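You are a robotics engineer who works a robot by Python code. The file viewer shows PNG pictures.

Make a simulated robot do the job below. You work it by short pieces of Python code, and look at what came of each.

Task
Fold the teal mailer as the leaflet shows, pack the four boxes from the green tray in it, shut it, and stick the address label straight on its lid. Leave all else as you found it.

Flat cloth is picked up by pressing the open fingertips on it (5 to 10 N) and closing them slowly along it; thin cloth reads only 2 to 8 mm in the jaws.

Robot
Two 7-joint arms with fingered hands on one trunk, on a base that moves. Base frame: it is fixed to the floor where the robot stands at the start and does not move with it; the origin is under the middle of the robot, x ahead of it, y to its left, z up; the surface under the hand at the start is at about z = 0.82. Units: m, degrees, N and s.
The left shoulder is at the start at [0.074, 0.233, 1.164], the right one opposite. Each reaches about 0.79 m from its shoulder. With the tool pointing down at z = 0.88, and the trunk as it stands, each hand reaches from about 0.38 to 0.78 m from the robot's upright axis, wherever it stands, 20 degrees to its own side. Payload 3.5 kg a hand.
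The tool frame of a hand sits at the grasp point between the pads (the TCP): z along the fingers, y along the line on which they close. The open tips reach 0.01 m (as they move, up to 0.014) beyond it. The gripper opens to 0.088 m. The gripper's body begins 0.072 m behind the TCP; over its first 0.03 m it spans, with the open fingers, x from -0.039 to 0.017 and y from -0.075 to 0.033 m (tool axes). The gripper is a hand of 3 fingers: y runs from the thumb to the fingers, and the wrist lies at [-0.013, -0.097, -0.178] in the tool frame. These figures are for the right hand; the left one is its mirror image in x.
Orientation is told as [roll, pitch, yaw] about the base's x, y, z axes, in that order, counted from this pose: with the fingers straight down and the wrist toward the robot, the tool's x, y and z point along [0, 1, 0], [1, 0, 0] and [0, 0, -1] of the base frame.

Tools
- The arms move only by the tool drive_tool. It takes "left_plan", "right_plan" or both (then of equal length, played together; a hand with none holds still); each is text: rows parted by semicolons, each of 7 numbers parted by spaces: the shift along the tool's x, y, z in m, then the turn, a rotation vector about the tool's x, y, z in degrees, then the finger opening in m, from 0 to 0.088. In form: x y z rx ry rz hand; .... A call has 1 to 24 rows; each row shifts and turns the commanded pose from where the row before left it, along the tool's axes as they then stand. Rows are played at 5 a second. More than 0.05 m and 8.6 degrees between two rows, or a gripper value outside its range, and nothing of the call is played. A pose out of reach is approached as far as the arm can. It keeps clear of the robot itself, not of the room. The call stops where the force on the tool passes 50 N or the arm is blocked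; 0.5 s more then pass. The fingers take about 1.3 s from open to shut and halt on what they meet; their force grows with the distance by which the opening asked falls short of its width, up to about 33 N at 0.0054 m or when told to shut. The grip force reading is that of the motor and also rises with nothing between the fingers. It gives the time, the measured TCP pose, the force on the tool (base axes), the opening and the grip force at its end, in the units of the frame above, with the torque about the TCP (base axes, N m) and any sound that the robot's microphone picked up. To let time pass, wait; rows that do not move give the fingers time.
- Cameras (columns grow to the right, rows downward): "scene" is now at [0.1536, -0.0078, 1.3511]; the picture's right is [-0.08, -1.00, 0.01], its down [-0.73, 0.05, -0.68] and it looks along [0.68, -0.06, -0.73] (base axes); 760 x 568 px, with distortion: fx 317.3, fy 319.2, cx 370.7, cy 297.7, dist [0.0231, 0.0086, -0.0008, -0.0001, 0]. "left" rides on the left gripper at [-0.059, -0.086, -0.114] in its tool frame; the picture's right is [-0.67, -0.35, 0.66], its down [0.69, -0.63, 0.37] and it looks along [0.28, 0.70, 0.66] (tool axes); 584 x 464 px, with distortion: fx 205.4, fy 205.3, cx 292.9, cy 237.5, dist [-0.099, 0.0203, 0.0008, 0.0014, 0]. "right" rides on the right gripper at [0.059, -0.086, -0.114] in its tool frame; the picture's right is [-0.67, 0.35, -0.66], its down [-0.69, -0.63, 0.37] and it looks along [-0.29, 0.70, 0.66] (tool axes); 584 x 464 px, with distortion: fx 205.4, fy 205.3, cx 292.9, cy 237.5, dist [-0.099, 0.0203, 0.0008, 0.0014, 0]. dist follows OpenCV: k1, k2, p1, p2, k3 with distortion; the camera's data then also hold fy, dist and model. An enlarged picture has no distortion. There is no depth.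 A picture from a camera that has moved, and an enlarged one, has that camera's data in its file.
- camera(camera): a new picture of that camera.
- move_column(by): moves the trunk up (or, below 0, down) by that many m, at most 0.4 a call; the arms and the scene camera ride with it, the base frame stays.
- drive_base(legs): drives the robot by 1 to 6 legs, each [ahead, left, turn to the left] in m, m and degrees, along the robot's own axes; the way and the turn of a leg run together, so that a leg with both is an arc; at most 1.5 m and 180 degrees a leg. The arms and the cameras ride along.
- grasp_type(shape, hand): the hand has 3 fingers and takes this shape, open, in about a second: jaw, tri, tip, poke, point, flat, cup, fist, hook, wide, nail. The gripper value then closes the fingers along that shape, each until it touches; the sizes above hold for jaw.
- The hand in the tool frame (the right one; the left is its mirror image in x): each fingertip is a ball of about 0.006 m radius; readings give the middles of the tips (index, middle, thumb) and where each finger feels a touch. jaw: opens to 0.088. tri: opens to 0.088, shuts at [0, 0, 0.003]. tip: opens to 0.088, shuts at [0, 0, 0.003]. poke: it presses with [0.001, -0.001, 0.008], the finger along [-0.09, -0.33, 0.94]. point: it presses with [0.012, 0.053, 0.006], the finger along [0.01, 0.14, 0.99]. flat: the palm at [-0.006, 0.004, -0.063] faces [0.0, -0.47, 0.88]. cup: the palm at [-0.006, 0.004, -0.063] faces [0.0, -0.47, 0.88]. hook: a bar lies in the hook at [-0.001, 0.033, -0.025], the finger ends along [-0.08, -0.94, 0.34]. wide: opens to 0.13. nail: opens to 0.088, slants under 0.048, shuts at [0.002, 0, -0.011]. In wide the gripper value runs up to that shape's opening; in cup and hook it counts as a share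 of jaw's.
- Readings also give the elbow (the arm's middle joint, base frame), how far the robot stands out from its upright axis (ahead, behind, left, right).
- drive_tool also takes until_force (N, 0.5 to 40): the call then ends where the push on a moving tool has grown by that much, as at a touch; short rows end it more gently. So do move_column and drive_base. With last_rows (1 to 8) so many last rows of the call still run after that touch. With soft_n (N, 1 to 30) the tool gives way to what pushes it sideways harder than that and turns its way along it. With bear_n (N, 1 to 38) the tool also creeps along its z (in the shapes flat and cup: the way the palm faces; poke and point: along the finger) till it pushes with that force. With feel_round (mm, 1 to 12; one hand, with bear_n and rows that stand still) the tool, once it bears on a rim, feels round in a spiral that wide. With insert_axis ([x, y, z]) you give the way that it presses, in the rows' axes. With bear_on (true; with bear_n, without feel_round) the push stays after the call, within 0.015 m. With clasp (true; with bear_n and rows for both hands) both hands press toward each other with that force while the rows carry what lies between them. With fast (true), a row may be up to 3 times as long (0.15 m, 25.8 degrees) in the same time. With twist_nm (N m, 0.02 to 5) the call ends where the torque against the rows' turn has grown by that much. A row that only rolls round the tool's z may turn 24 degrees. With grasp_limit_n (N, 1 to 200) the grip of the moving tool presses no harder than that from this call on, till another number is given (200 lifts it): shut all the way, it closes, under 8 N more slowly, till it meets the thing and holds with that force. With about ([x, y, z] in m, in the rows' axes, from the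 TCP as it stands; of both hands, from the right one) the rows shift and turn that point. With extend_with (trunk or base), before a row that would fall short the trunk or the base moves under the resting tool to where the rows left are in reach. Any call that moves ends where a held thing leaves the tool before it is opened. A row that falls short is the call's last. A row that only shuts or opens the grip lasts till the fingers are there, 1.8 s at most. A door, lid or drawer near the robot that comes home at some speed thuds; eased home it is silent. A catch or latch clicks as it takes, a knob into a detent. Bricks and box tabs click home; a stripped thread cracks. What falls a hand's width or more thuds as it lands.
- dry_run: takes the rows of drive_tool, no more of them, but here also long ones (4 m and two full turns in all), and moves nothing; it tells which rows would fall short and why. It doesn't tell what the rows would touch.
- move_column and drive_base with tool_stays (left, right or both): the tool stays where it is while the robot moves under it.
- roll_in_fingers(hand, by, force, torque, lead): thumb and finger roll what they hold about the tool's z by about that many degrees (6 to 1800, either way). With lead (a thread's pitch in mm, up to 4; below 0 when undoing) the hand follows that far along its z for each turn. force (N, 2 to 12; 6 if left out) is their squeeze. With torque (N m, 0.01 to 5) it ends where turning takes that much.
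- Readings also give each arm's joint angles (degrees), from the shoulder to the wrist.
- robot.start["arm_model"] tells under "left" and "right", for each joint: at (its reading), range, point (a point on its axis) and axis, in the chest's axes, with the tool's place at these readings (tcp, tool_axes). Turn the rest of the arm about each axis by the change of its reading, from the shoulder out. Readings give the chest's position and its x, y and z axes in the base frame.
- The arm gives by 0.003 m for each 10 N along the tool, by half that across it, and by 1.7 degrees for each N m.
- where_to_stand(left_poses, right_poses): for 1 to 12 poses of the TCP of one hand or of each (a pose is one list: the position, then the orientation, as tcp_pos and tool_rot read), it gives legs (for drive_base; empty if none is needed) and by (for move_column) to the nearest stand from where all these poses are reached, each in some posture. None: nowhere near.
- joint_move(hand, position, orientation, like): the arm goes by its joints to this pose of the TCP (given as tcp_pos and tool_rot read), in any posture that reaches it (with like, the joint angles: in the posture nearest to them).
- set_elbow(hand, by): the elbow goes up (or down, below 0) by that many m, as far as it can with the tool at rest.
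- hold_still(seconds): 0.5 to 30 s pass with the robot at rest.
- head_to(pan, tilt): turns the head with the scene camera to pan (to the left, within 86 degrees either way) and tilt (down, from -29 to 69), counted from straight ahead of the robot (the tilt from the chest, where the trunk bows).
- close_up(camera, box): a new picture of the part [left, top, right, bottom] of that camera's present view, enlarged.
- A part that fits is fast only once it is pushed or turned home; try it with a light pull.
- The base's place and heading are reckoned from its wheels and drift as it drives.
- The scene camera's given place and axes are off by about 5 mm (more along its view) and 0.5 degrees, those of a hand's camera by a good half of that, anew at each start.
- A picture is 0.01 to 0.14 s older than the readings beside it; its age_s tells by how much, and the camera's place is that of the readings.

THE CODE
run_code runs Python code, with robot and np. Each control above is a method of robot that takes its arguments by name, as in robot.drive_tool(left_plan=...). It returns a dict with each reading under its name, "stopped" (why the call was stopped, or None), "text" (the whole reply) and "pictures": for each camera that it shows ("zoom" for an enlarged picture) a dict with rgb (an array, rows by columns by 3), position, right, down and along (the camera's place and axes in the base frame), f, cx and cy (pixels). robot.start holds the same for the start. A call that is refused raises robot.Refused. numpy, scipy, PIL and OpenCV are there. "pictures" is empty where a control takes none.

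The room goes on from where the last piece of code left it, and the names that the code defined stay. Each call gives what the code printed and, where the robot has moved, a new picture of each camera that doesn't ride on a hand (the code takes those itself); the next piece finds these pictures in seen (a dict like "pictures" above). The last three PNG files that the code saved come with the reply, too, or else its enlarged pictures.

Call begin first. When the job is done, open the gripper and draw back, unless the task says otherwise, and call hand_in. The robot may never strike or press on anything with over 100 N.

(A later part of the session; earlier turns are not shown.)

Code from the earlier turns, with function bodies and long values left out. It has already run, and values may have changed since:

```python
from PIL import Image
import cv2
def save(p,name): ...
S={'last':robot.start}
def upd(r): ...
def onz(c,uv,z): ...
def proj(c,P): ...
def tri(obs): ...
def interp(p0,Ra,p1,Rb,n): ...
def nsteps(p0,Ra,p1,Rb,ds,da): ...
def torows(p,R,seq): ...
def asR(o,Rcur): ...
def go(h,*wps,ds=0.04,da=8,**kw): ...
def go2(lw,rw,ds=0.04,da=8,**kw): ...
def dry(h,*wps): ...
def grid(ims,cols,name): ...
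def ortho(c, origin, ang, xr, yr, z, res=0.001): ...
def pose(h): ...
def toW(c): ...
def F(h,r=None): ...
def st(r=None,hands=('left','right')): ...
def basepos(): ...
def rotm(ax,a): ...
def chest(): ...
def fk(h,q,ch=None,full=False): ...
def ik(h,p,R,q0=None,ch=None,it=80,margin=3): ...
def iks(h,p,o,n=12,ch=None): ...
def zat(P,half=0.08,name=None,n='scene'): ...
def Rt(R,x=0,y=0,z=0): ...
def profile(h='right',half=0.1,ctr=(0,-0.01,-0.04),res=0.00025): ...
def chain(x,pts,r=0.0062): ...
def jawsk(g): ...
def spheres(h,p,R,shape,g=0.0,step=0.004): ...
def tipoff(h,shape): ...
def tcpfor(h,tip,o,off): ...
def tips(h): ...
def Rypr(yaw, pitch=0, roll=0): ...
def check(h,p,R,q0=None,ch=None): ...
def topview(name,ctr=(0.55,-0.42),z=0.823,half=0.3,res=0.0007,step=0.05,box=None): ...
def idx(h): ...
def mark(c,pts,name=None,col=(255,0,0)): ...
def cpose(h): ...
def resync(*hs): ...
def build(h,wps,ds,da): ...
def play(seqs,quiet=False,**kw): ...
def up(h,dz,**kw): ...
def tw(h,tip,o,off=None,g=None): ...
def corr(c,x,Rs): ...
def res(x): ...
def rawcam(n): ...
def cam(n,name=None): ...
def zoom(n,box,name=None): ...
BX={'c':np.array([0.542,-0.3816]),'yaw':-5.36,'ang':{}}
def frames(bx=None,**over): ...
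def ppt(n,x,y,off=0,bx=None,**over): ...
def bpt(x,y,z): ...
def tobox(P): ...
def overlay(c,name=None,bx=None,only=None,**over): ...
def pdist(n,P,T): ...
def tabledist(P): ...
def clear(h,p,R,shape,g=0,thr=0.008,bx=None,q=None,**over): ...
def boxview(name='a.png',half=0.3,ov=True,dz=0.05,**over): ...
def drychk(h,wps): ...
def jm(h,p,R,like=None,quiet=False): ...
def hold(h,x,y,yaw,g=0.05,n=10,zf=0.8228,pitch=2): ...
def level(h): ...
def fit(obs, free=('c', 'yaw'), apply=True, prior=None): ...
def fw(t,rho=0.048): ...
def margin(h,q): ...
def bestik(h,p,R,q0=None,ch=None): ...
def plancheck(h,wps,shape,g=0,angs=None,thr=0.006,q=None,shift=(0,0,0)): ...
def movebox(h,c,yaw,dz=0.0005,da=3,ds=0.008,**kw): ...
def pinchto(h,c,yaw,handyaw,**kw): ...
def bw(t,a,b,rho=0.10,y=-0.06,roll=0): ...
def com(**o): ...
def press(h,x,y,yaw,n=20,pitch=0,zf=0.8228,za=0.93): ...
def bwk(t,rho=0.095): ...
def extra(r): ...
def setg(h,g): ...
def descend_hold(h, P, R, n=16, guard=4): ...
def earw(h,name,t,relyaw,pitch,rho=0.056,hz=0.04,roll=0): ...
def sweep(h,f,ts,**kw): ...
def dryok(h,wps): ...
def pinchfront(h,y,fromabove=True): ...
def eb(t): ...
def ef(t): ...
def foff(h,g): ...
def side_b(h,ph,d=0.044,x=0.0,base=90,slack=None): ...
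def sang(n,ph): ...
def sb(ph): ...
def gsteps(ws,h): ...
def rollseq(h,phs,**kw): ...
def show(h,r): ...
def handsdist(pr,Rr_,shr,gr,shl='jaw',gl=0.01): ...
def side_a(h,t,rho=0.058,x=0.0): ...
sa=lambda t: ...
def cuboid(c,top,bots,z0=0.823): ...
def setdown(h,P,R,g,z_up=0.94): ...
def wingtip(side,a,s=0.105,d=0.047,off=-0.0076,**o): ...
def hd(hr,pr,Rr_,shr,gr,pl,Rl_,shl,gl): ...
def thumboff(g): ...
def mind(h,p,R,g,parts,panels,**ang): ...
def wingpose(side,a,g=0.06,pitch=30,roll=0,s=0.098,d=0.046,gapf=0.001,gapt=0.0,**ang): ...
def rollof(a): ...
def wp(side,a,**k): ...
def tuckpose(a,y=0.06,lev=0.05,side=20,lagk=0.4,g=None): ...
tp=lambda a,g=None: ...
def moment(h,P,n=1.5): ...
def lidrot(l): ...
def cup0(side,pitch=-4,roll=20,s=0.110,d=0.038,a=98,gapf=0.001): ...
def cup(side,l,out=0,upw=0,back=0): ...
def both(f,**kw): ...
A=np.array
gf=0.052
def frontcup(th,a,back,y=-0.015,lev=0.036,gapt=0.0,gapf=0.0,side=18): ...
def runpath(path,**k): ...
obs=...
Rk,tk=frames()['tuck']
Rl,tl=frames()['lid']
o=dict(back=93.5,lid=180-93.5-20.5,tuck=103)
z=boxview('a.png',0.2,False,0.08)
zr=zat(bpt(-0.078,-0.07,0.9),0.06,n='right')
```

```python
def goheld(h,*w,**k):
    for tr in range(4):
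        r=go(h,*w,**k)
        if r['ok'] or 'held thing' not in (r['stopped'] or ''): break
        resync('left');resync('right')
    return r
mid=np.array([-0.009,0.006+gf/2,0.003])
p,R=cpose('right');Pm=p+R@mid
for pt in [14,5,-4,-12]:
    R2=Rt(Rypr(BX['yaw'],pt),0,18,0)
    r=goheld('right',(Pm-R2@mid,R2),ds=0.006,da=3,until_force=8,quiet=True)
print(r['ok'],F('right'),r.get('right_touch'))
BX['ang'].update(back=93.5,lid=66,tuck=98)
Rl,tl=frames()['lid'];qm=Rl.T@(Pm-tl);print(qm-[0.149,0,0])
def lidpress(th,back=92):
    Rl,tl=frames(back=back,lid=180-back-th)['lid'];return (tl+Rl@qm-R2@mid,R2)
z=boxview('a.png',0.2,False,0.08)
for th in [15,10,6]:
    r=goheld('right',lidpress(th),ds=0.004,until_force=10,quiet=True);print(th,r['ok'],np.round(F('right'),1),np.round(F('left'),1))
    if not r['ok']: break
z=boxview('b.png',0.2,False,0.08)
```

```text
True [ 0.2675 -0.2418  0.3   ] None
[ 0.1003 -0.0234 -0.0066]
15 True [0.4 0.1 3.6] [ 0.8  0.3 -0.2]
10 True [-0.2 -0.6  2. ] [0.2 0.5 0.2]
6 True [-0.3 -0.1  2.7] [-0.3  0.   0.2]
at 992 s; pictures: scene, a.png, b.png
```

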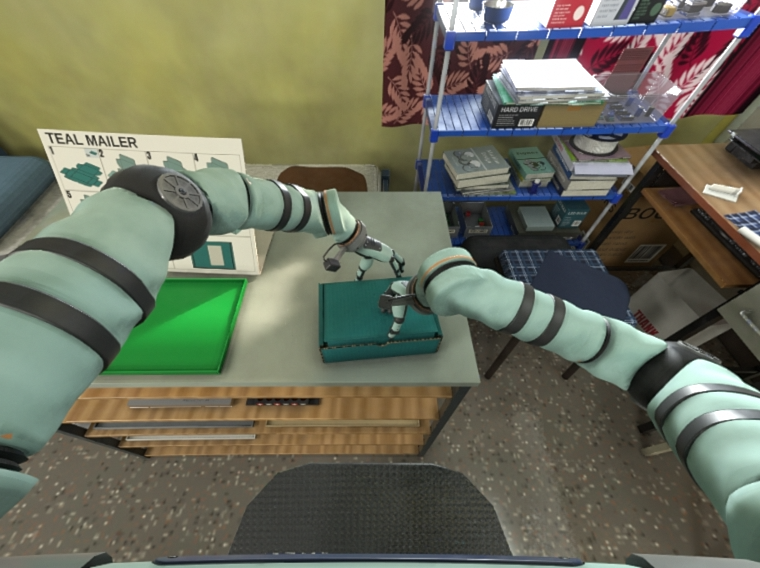

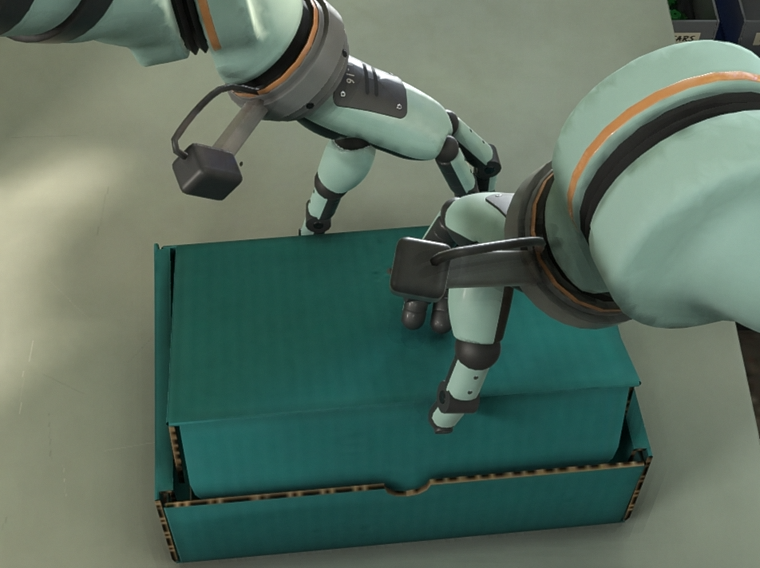

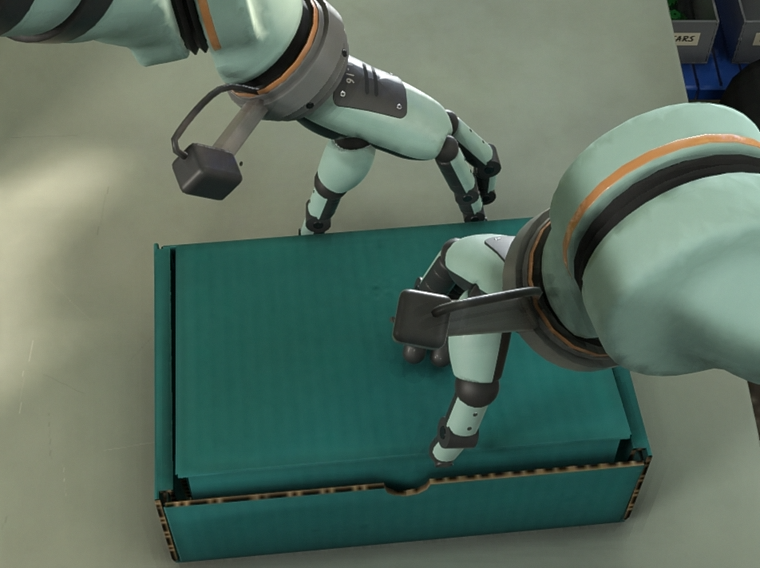

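```python
for th in [3,1,0,-1]:
    r=goheld('right',lidpress(th),ds=0.002,until_force=8,quiet=True);print(th,r['ok'],np.round(F('right'),1),np.round(F('left'),1),tobox(tips('right'))[1])
    if not r['ok']: break
z=boxview('a.png',0.2,False,0.08)
r=upd(robot.hold_still(seconds=2));print(r['right_mean force'],extra(r))
resync('right');resync('left')
r=up('right',0.02,ds=0.005,quiet=True)
p,R=cpose('left');r=go('left',(p+[0.012,0,0.0],R),(p+[0.015,0,0.08],R),ds=0.02,quiet=True);print(r['ok'])
r=go2([(bpt(0.07,0.17,1.0),Rypr(-60,10)),(bpt(-0.03,0.22,0.96),Rypr(-40,25))],[(bpt(-0.04,-0.06,1.0),Rypr(20,0)),(bpt(-0.03,-0.22,0.96),Rypr(50,25))],quiet=True);print(r['ok'])
z=boxview('b.png',0.18,False,0.06)
save(cam('right'),'c.png')
```

```text
3 True [0.4 0.5 1.8] [ 0.  -0.2  0.1] [-0.0245 -0.0249  0.9044]
1 True [ 0.6 -1.2  2.7] [-0.4 -0.2  0.5] [-0.0257 -0.023   0.9031]
0 True [ 0.7 -0.7  2.1] [ 0.7 -0.   0.3] [-0.0269 -0.0245  0.8998]
-1 True [-0.3  0.7  2.9] [ 0.  -0.1  0.3] [-0.0259 -0.0236  0.9015]
[-0.28, 0.26, 2.08] ['left_mean force: [0.08, -0.13, 0.01]', 'right_mean force: [-0.28, 0.26, 2.08]', 'right_touch: [-, [-0.0134, 0.0319, 0.0098], -]']
True
True
at 1003 s; pictures: scene, a.png, b.png, c.png
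```

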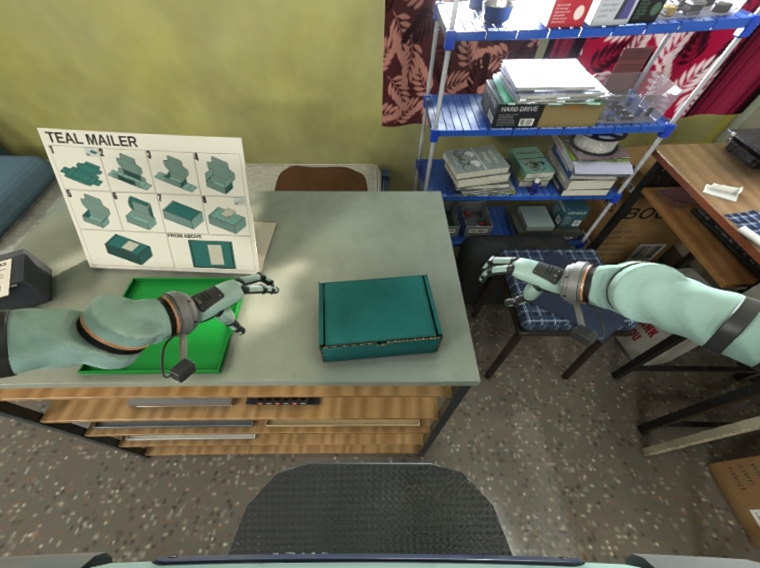

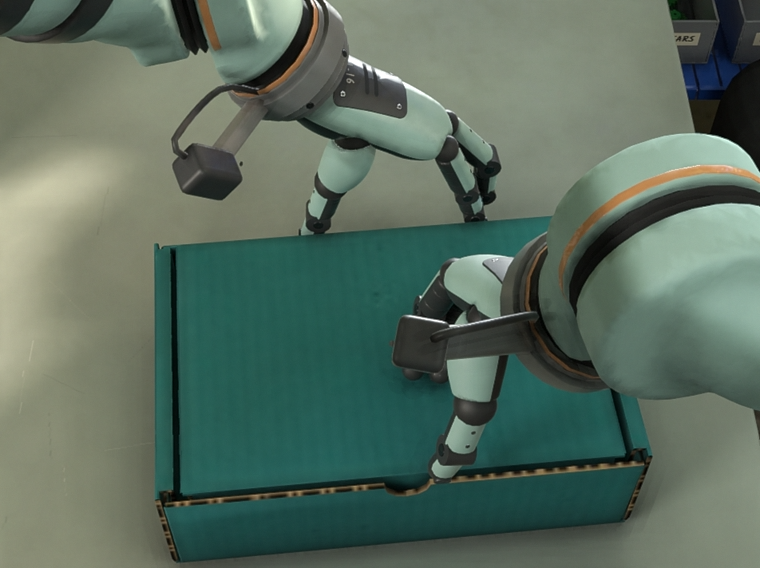

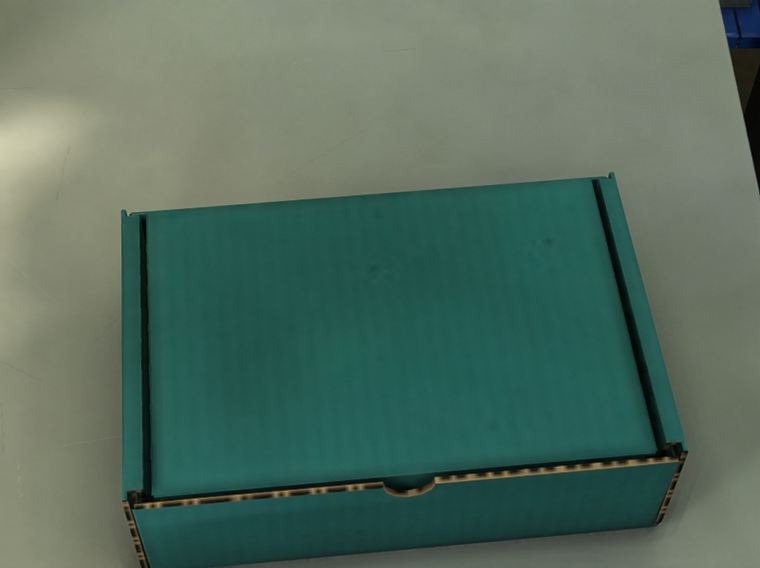

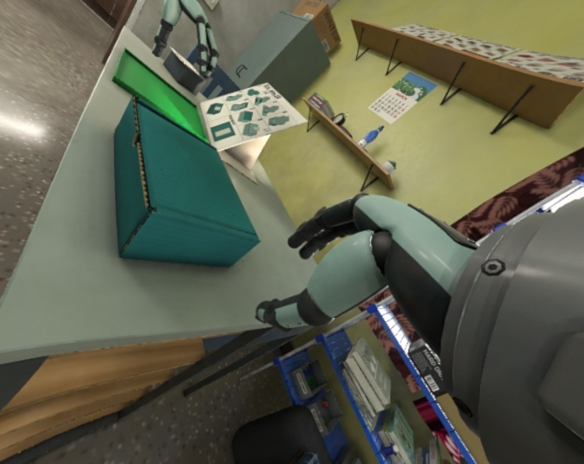

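```python
r=upd(robot.hold_still(seconds=5))
zat(bpt(-0.04,-0.08,0.885),0.09,'a.png',n='right')
zat(bpt(-0.04,0.08,0.885),0.09,'b.png',n='left')
z=zat(bpt(-0.0,0,0.87),0.17,'c.png')
```

```text
at 1008 s; pictures: scene, a.png, b.png, c.png
```

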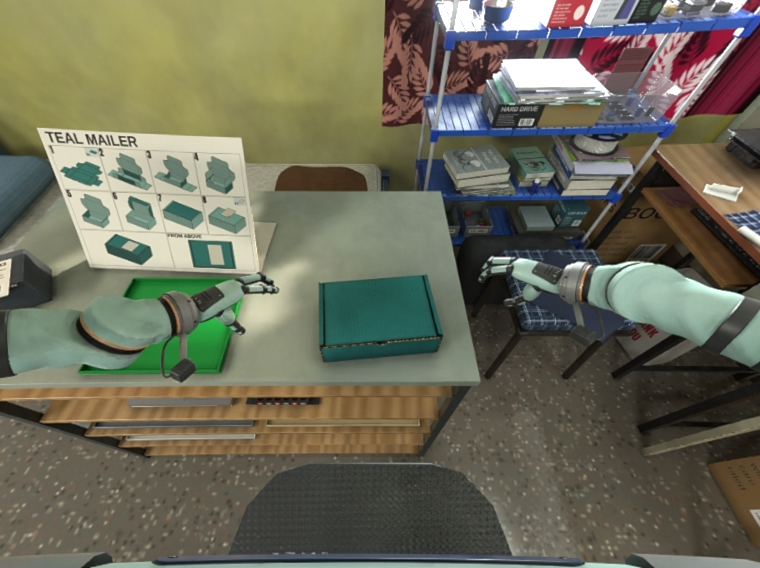

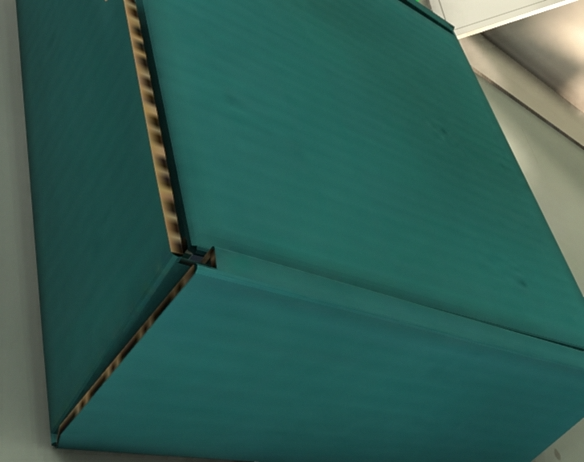

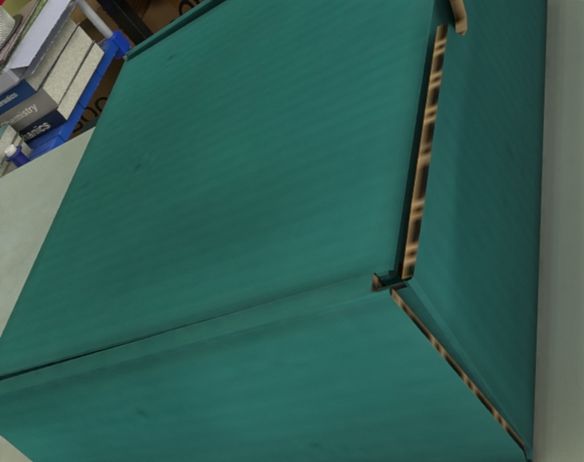

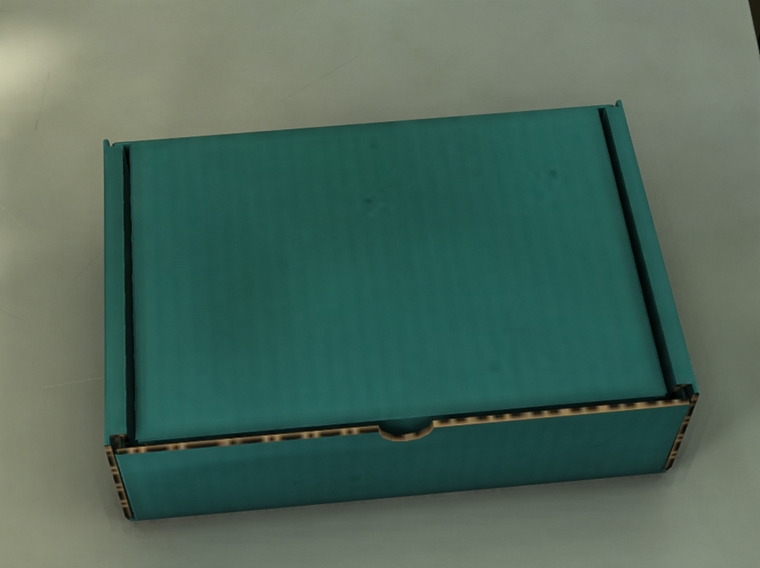

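```python
r=go2([(np.array([0.33,-0.28,1.02]),Rypr(-40,10),0.06)],[(np.array([0.36,-0.62,1.02]),Rypr(40,10),0.06)],quiet=True);print(r['ok'])
r=upd(robot.drive_base(legs=[[-0.05,0.0,0],[0,0.5,0]]));resync('left');resync('right');print(r['stopped'],basepos())
r=upd(robot.head_to(pan=0,tilt=45))
st()
c=cam('scene')
zat([0.66,0.12,0.90],0.24,'a.png')
zat([0.53,0.40,0.87],0.13,'b.png')
```

```text
['left hand out of reach, approached as far as the arm can: row 4 (row 4: joint 4 at its end (1 is at the shoulder); short by 0.022 m and 2.0 degrees)']
False
None (array([-0.0572,  0.1068,  0.    ]), 0.1999999999999993)
left p [0.293  0.2234 1.0104] rot [  0.1 -12.1 -40.5] F [ 0.5  0.3 -0.4] gap 0.0576 gf 0.0 q [11, 8, -7, 144, 73, -124, 35]
right p [ 0.3092 -0.1324  1.0196] rot [-0.1 -9.7 39.4] F [ 0.2  0.  -1.3] gap 0.0581 gf 0.0 q [31, 96, -42, 139, 68, -35, 41]
at 1016 s; pictures: scene, a.png, b.png
```

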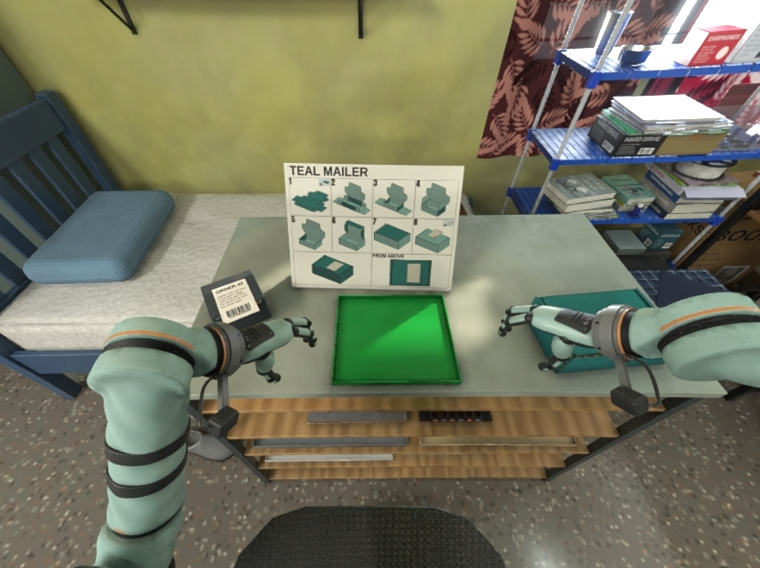

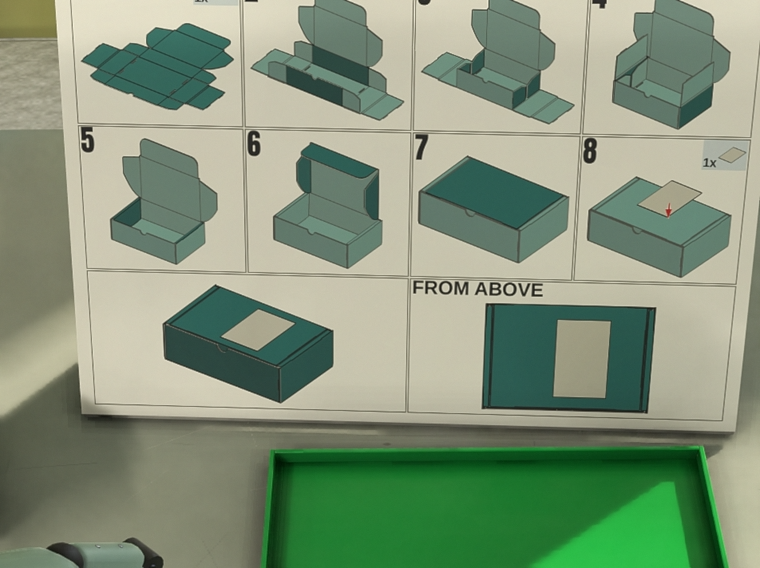

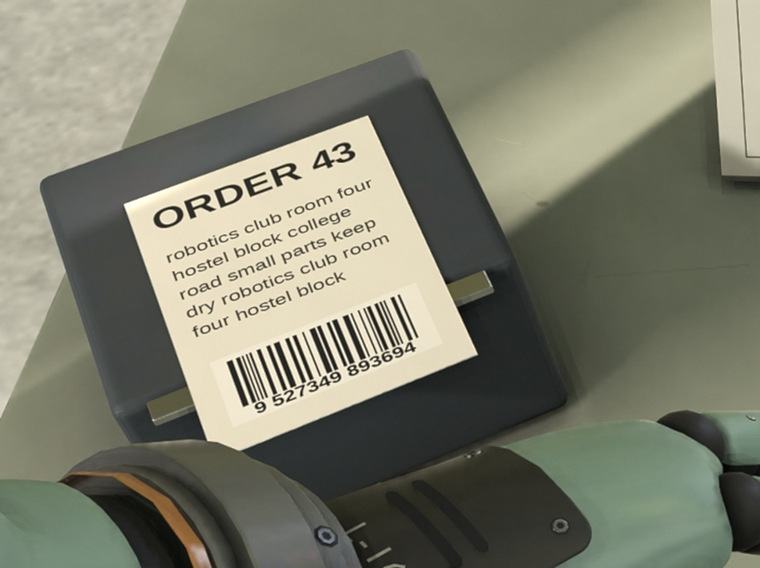

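```python
zl=zoom('scene',[378,250,446,292],'c.png')
r=go('left',([0.33,0.16,1.02],Rypr(10,10)),quiet=True);print(r['ok'],r['stopped'])
zA=zat([0.53,0.42,0.88],0.11,'a.png')
cl=cam('left');save(cl,'b.png')
st()
```

```text
["left hand out of reach, approached as far as the arm can: row 1 (row 1: the arm would meet the robot's body; short by 0.007 m and 5.0 degrees)"]
False None
left p [0.2955 0.2215 1.0106] rot [  0.  -12.1 -38.4] F [-1.5  0.7  0.1] gap 0.0574 gf 0.0 q [9, -5, -4, 144, 70, -133, 30]
right p [ 0.3083 -0.1315  1.0201] rot [-0.2 -9.7 39.4] F [-0.5  0.5 -0.2] gap 0.0581 gf 0.1 q [31, 96, -42, 139, 68, -35, 41]
at 1017 s; pictures: scene, c.png, a.png, b.png
```

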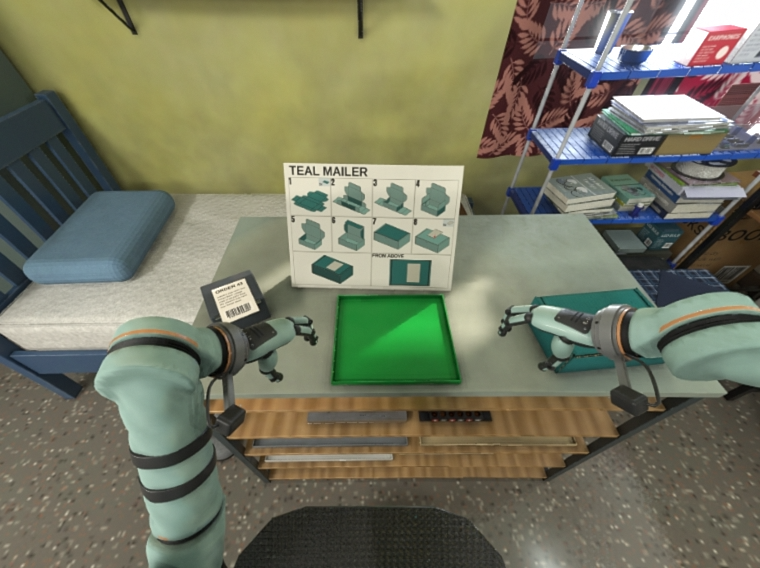

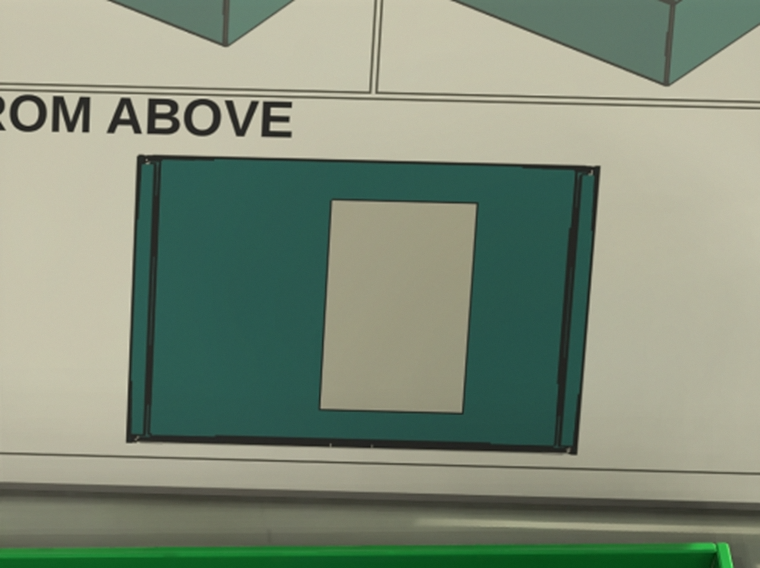

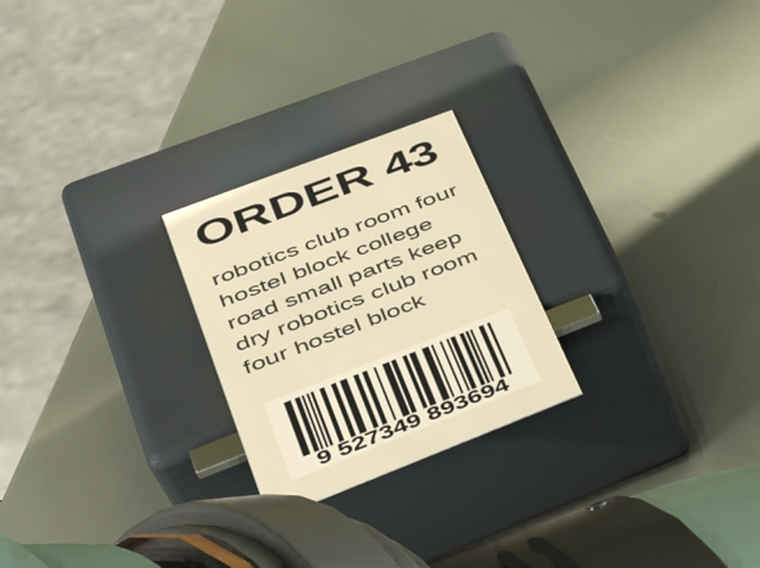

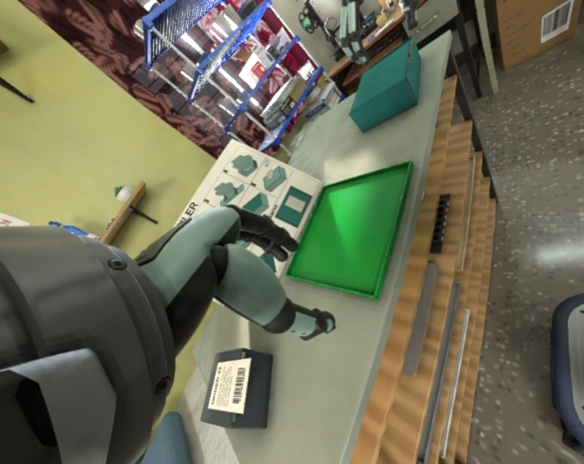

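```python
Hh,_=cv2.findHomography(np.array([[138,155],[600,166],[577,454],[127,441]],float),np.array([[0.0803,0.1206],[0.0803,-0.1206],[-0.0803,-0.1206],[-0.0803,0.1206]]))
LB=cv2.perspectiveTransform(np.array([[[332,200],[478,203],[463,413],[319,409]]],float),Hh)[0];print(LB,LB.mean(0))
r=go('left',([0.40,0.20,1.10],Rypr(-40,10)),quiet=True);print(r['ok'])
r=upd(robot.set_elbow(hand='left',by=0.12));resync('left');st()
r=go2([(np.array([0.42,0.12,1.20]),Rypr(-45,15))],[(np.array([0.38,-0.15,1.20]),Rypr(40,15))],quiet=True);print(r['ok'])
zA=zat([0.53,0.42,0.88],0.11,'a.png')
st()
```

```text
[[ 0.0582  0.0177]
 [ 0.0585 -0.0587]
 [-0.0588 -0.0585]
 [-0.0588  0.0183]] [-0.0002 -0.0203]
True
left p [0.3992 0.2001 1.1002] rot [  0.1  -9.8 -39.8] F [-0.   0.5 -0.5] gap 0.0574 gf 0.0 q [52, 49, -31, 123, 84, -92, 56]
right p [ 0.3087 -0.1329  1.0191] rot [-0.1 -9.7 39.4] F [-0.6  0.2  0.7] gap 0.0581 gf 0.1 q [31, 96, -42, 139, 68, -35, 41]
True
left p [0.421  0.1194 1.199 ] rot [ -0.1 -14.8 -45. ] F [ 0.6  0.4 -0.5] gap 0.0574 gf 0.0 q [71, 40, -34, 112, 90, -94, 58]
right p [ 0.3791 -0.152   1.2003] rot [ -0.1 -15.   39.9] F [0.4 0.4 0. ] gap 0.0581 gf 0.0 q [54, 99, -33, 123, 119, -52, 18]
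at 1022 s; pictures: scene, a.png
```

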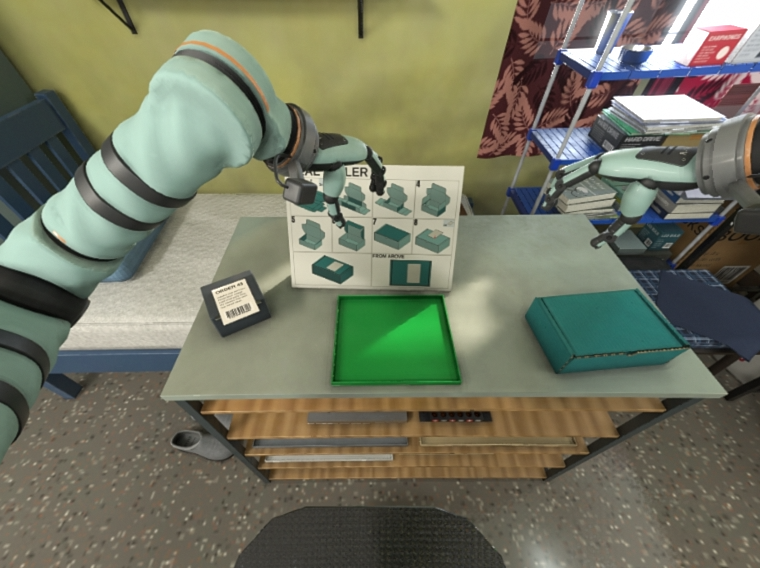

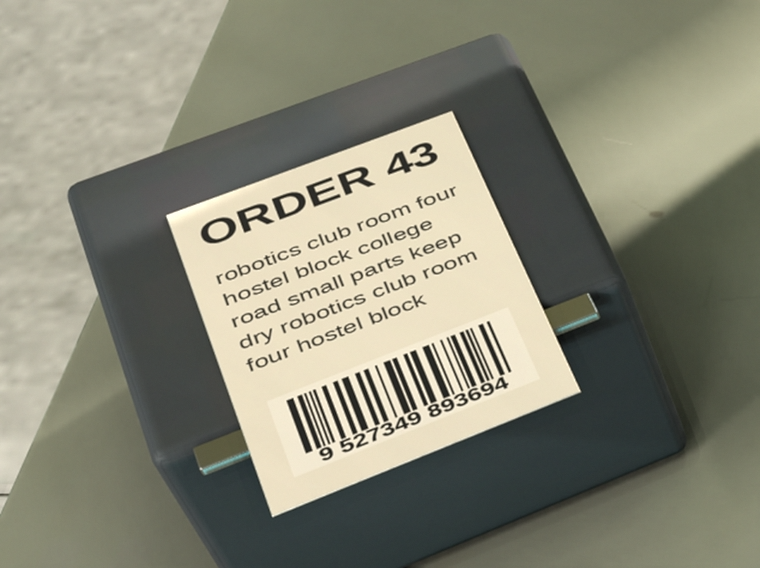

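```python
r=upd(robot.move_column(by=-0.22));resync('left');resync('right');print(r['stopped'],chest()[0])
zB=zat([0.53,0.42,0.88],0.11,'a.png')
st()
save(cam('left'),'b.png')
```

```text
None [0.0168 0.1052 0.9936]
left p [0.4182 0.1217 0.9812] rot [  0.1 -15.1 -44.9] F [-0.  -0.6  0.2] gap 0.0574 gf 0.0 q [104, 61, -47, 130, 97, -86, 77]
right p [ 0.378  -0.1499  0.981 ] rot [ -0.2 -15.1  40.1] F [ 0.3 -0.9  0.1] gap 0.0581 gf 0.0 q [76, 132, -40, 136, 146, -37, -4]
at 1026 s; pictures: scene, a.png, b.png
```

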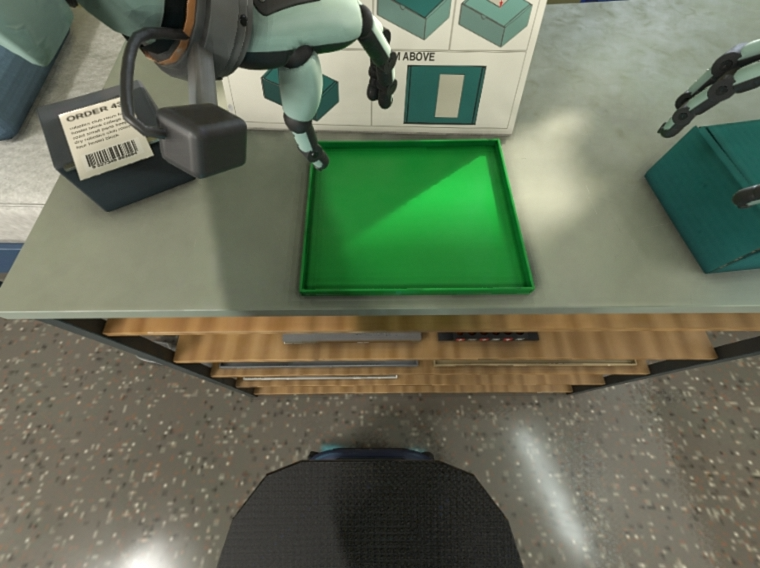

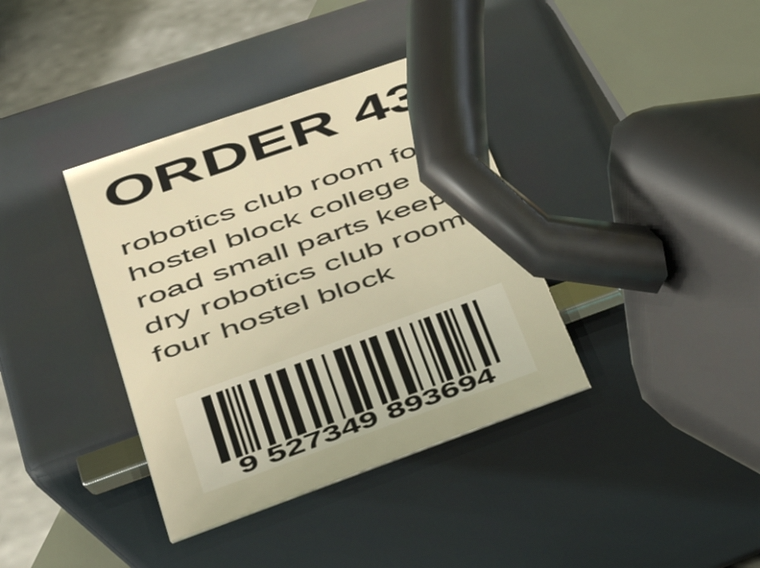

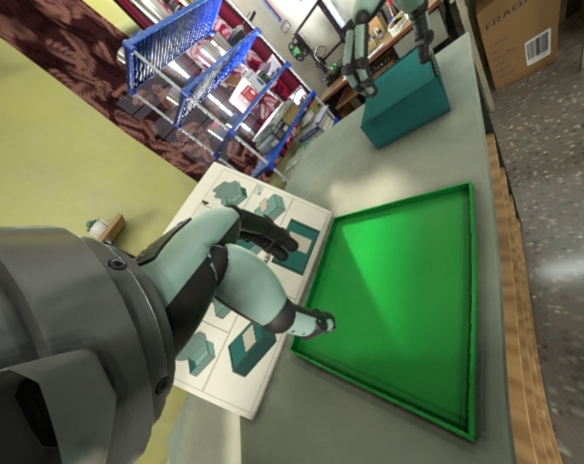

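```python
r=upd(robot.move_column(by=0.17));resync('left');resync('right');print(r['stopped'],chest()[0])
r=upd(robot.drive_base(legs=[[-0.03,0.28,0]]));resync('left');resync('right');print(r['stopped'],basepos())
zC=zat([0.53,0.42,0.88],0.11,'a.png')
st()
print(zA['position'],zB['position'],zC['position'])
```

```text
None [-0.0531  0.1024  1.1796]
None (array([-0.0893,  0.384 ,  0.    ]), 0.5)
left p [0.3923 0.4031 1.1496] rot [  0.1 -15.1 -44.5] F [-0.2 -0.4  0.6] gap 0.0574 gf 0.0 q [91, 57, -58, 117, 90, -69, 61]
right p [0.353  0.1321 1.1499] rot [ -0.1 -15.3  40.6] F [ 0.6 -0.  -0.2] gap 0.0581 gf 0.0 q [51, 103, -28, 125, 121, -49, 17]
[0.04   0.1011 1.4423] [0.1824 0.1016 1.1645] [0.0346 0.3814 1.3855]
at 1031 s; pictures: scene, a.png
```

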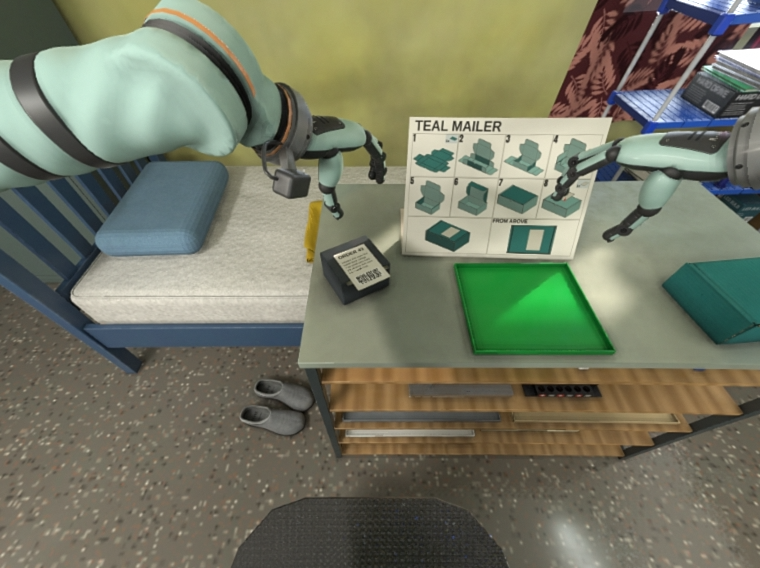

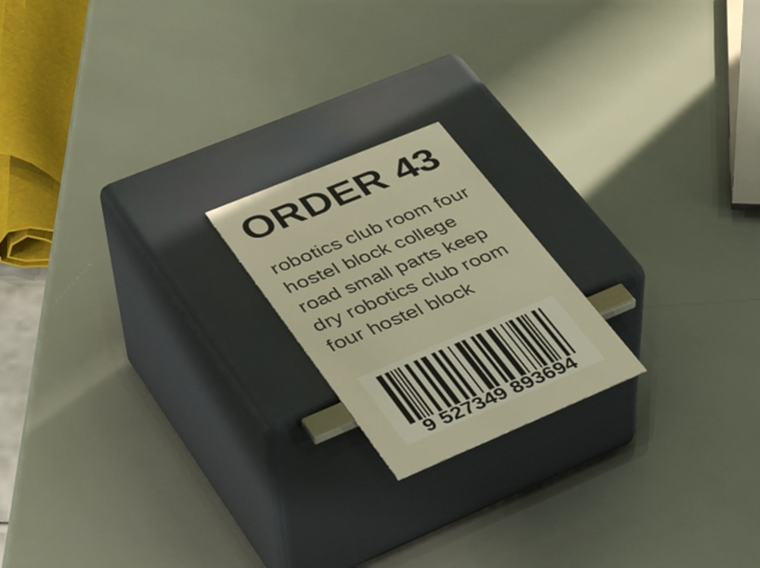

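```python
pts={'TL':[(zA,(166,215)),(zC,(205,213)),(zB,(63,171))],'TR':[(zA,(453,111)),(zC,(439,122))],'BR':[(zA,(581,392)),(zC,(647,371)),(zB,(592,388))],'BL':[(zA,(272,517)),(zC,(399,480)),(zB,(171,543))],
'barLf':[(zA,(200,468)),(zC,(316,436)),(zB,(83,485))],'barLb':[(zA,(193,447)),(zC,(301,419)),(zB,(76,457))],'barRf':[(zA,(599,312)),(zC,(636,301))],'barRb':[(zA,(589,293)),(zC,(621,284))],
'dTL':[(zA,(70,190)),(zC,(103,189))],'dTR':[(zA,(500,34)),(zC,(452,55))],'dBRbot':[(zA,(683,450)),(zC,(633,440))]}
LP={}
for k,v in pts.items():
    p,e=tri([(c,np.array(uv,float)) for c,uv in v[:2]]);LP[k]=p;print(k,p,np.round(np.array(e)*1000,1),(proj(zB,p)[0].round(),v[2][1]) if len(v)>2 else '')
for a,b in [('TL','TR'),('BL','BR'),('TL','BL'),('TR','BR')]:
    d=LP[a]-LP[b];print(a,b,np.linalg.norm(d).round(4),np.degrees(np.arctan2(d[1],d[0])).round(1),np.degrees(np.arcsin(d[2]/np.linalg.norm(d))).round(1))
```

```text
TL [0.5317 0.4685 0.9065] [0. 0.] (array([ 41., 163.]), (63, 171))
TR [0.5705 0.4041 0.9056] [0. 0.] 
BR [0.4737 0.3469 0.9053] [0.2 0.2] (array([574., 380.]), (592, 388))
BL [0.4348 0.4111 0.9063] [0.3 0.3] (array([146., 536.]), (171, 543))
barLf [0.4494 0.433  0.9063] [0.3 0.3] (array([ 56., 475.]), (83, 485))
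barLb [0.4565 0.4373 0.9052] [0.1 0.1] (array([ 53., 451.]), (76, 457))
barRf [0.5007 0.349  0.9039] [0.1 0.1] 
barRb [0.5069 0.3529 0.9041] [0.1 0.1] 
dTL [0.5428 0.4984 0.9045] [0.3 0.3] 
dTR [0.6044 0.4011 0.9018] [0. 0.] 
dBRbot [0.511  0.3467 0.8339] [0.4 0.4] 
TL TR 0.0752 121.1 0.7
BL BR 0.075 121.2 0.8
TL BL 0.1126 30.7 0.1
TR BR 0.1125 30.6 0.2
at 1031 s; pictures: none, as the robot has not moved
```

```python
for k in ['TL','BR','BL','barLf']:
    v=pts[k];print(k,tri([(v[0][0],np.array(v[0][1],float)),(v[2][0],np.array(v[2][1],float))]))
zl0=0.901
LC={k:onz(zC,np.array(pts[k][1][1],float),zl0) for k in ['TL','TR','BR','BL','barLf','barRf']}
ax=(LC['TL']+LC['TR']-LC['BL']-LC['BR']);Llen=np.linalg.norm(ax)/2;ax/=np.linalg.norm(ax);lyaw=np.degrees(np.arctan2(ax[1],ax[0]));E0=(LC['BL']+LC['BR'])/2
print(LC,Llen,lyaw,E0)
RG=Rypr(lyaw,65)
PG=E0+ax*0.011+np.array([0,0,0.002])-RG[:,2]*0.003
plancheck('right',[(PG-ax*0.08+[0,0,0.03],RG),(PG-ax*0.04,RG),(PG,RG),(PG-ax*0.1+[0,0,0.06],RG)],'jaw',0.03,q=S['last']['right_joint angles'],thr=0.03)
```

```text
TL (array([0.5388, 0.4734, 0.8991]), [0.00037704728201893857, 0.0003770472820188285])
BR (array([0.4802, 0.3503, 0.8973]), [0.00031230112558250627, 0.00031230112558238565])
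BL (array([0.4407, 0.4155, 0.8982]), [0.0002623919679163629, 0.0002623919679164622])
barLf (array([0.456 , 0.4383, 0.8974]), [7.437948758557012e-05, 7.437948758568132e-05])
{'TL': array([0.5374, 0.4695, 0.901 ]), 'TR': array([0.5757, 0.4043, 0.901 ]), 'BR': array([0.4779, 0.3466, 0.901 ]), 'BL': array([0.4396, 0.4114, 0.901 ]), 'barLf': array([0.4544, 0.4336, 0.901 ]), 'barRf': array([0.5037, 0.3488, 0.901 ])} 0.1136899760942413 30.618987302239155 [0.4587 0.379  0.901 ]
0 e0.000 [6, 15, -26, 110, -34, -3, 48] elb [-0.01  0.08  0.88] []
1 e0.000 [10, 7, -23, 98, -39, 6, 44] elb [0.01 0.12 0.88] []
2 e0.000 [17, 3, -21, 89, -39, 8, 42] elb [0.04 0.15 0.88] ['wrist-table 26', 'forearm-table 26']
3 e0.000 [6, 21, -28, 119, -31, -11, 54] elb [-0.01  0.05  0.89] []
at 1031 s; pictures: none, as the robot has not moved
```

```python
zl0=0.900
LC={k:onz(zC,np.array(pts[k][1][1],float),zl0) for k in ['TL','TR','BR','BL','barLf','barRf']}
E0=(LC['BL']+LC['BR'])/2
PG=E0+ax*0.011+np.array([0,0,0.002])-RG[:,2]*0.003
r=go('left',([0.38,0.60,1.12],Rypr(-30,10)),quiet=True);print(r['ok'])
wr=[(np.array([0.38,0.25,1.05]),Rypr(lyaw,45),0.03),(PG-ax*0.07+[0,0,0.03],RG),(PG-ax*0.045,RG)]
print(dryok('right',wr+[(PG,RG)]))
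r=go('right',*wr[:2],quiet=True);print(r['ok'])
r=go('right',wr[2],ds=0.015,until_force=4,quiet=True);print(r['ok'])
st()
cr=cam('right');
im=cr['rgb'].copy();Q=np.array([LC[k] for k in ['TL','TR','BR','BL']]);Q=np.vstack([np.linspace(a,b,6) for a,b in zip(Q,np.roll(Q,-1,0))]);cv2.polylines(im,[np.round(proj(cr,Q)*8).astype(np.int32)],True,(255,60,60),1,cv2.LINE_AA,3);Image.fromarray(im).save('b.png')
zr=zat(E0,0.07,'c.png',n='right')
z=zat(E0,0.12,'a.png')
```

```text
True
True
True
True
left p [0.3797 0.6001 1.1197] rot [ -0.3 -10.  -29.9] F [-0.7  1.4 -0.6] gap 0.0574 gf 0.1 q [76, 90, -53, 126, 100, -61, 49]
right p [0.4286 0.36   0.904 ] rot [ -0.3 -65.2  30.6] F [ 0.6 -0.9  0. ] gap 0.0305 gf 0.0 q [9, 6, -22, 98, -46, 7, 50]
at 1038 s; pictures: scene, b.png, c.png, a.png
```

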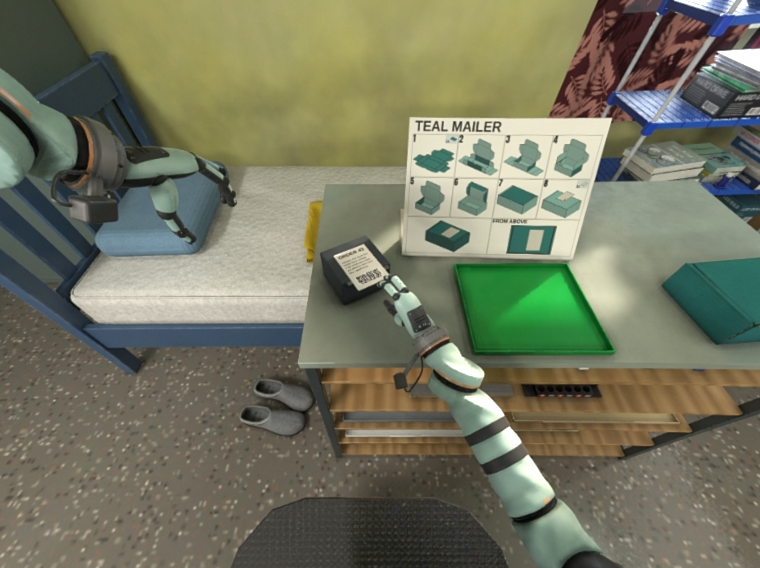

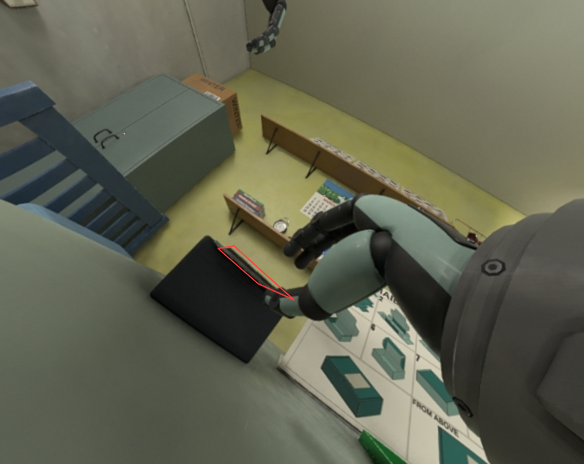

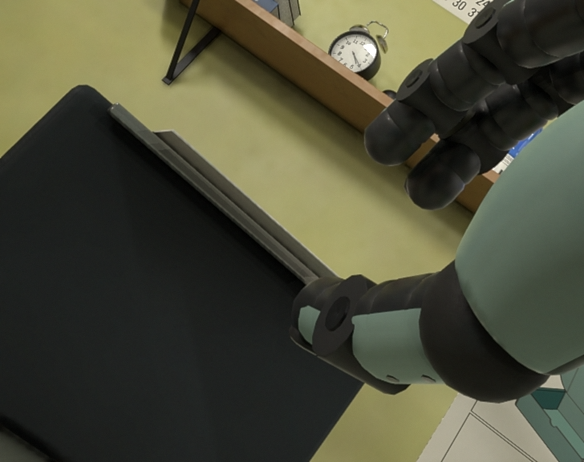

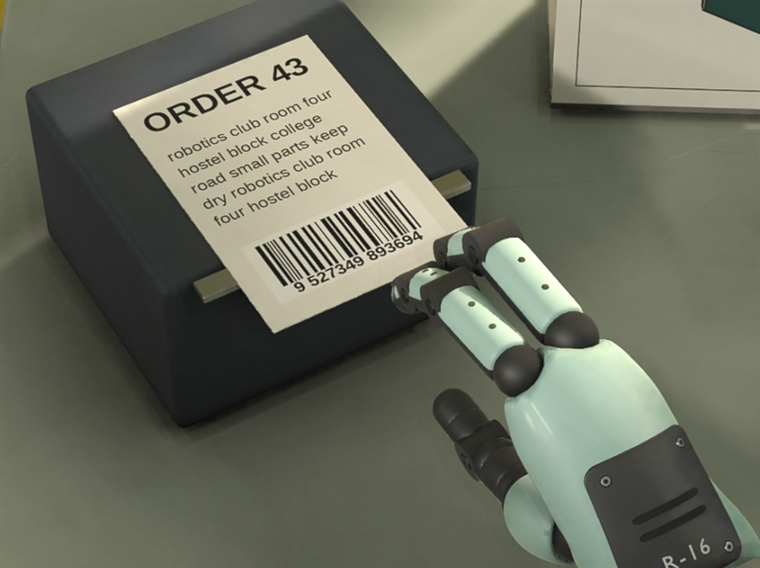

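```python
r=go('right',(PG,RG),ds=0.008,until_force=2.5,quiet=True);print(r['ok'],r.get('right_touch'),tips('right'),PG)
r=go('right',(None,None,0.012,1),(None,None,None,1),quiet=True);print(r['ok'],r.get('right_touch'),tips('right'))
zr=zat(PG,0.045,'b.png',n='right')
z=zat(E0,0.08,'a.png')
```

```text
True None [[0.4762 0.3946 0.9227]
 [0.4838 0.3825 0.9222]
 [0.4625 0.3806 0.8842]] [0.4667 0.3832 0.9033]
True None [[0.472  0.3919 0.9128]
 [0.4803 0.3798 0.913 ]
 [0.4661 0.3825 0.8936]]
at 1042 s; pictures: scene, b.png, a.png
```

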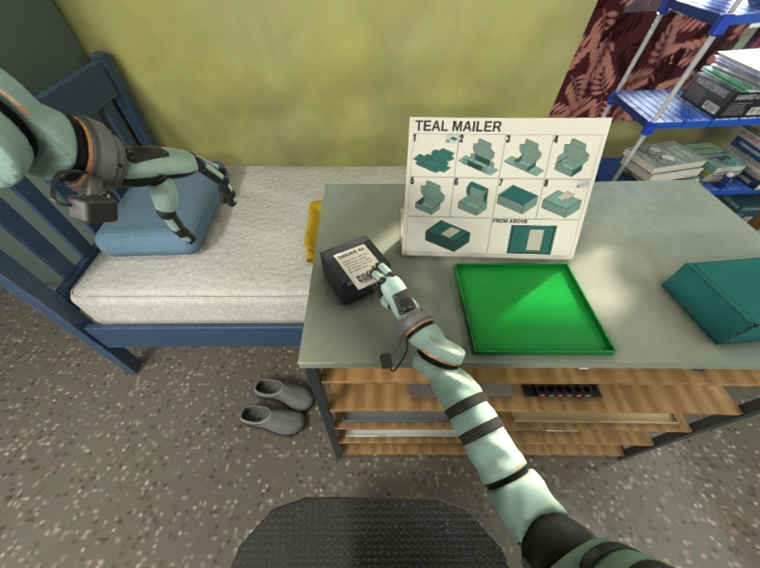

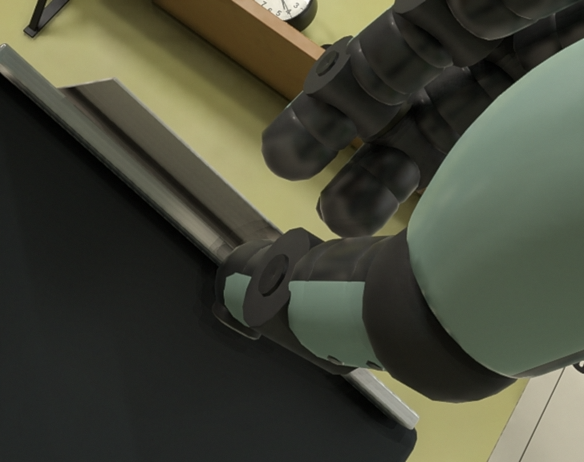

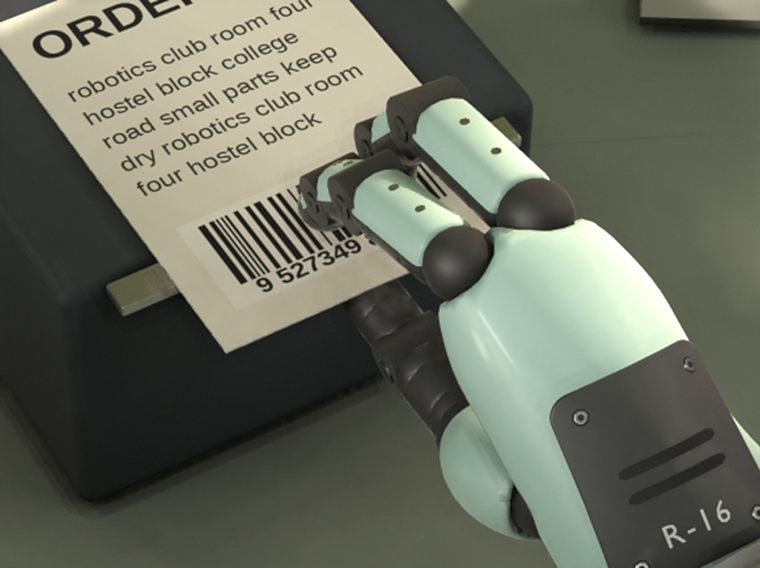

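```python
r=go('right',(PG-[0,0,0.0015],RG),quiet=True)
r=go('right',(None,None,0.0,1),(None,None,None,3),grasp_limit_n=12);print(tips('right'))
zr=zat(PG,0.055,'b.png',n='right')
z=zat(E0+ax*0.03,0.11,'a.png')
```

```text
['left_mean force: [0.11, 0.08, 0.01]', 'right_mean force: [0.09, 0.11, 0.51]', 'right_touch: [[0.004, -0.0008, 0.0046], [-0.0092, 0.0004, 0.0066], [-0.0001, -0.0038, -0.001]]']
right p [0.4665 0.383  0.9   ] rot [  0.2 -65.1  30.7] F [0.2 1.1 1. ] gap 0.0 gf 12.0 q [16, 2, -20, 89, -46, 9, 47]
[[0.4672 0.3875 0.9005]
 [0.4747 0.3772 0.9022]
 [0.4656 0.3825 0.8924]]
at 1045 s; pictures: scene, b.png, a.png
```

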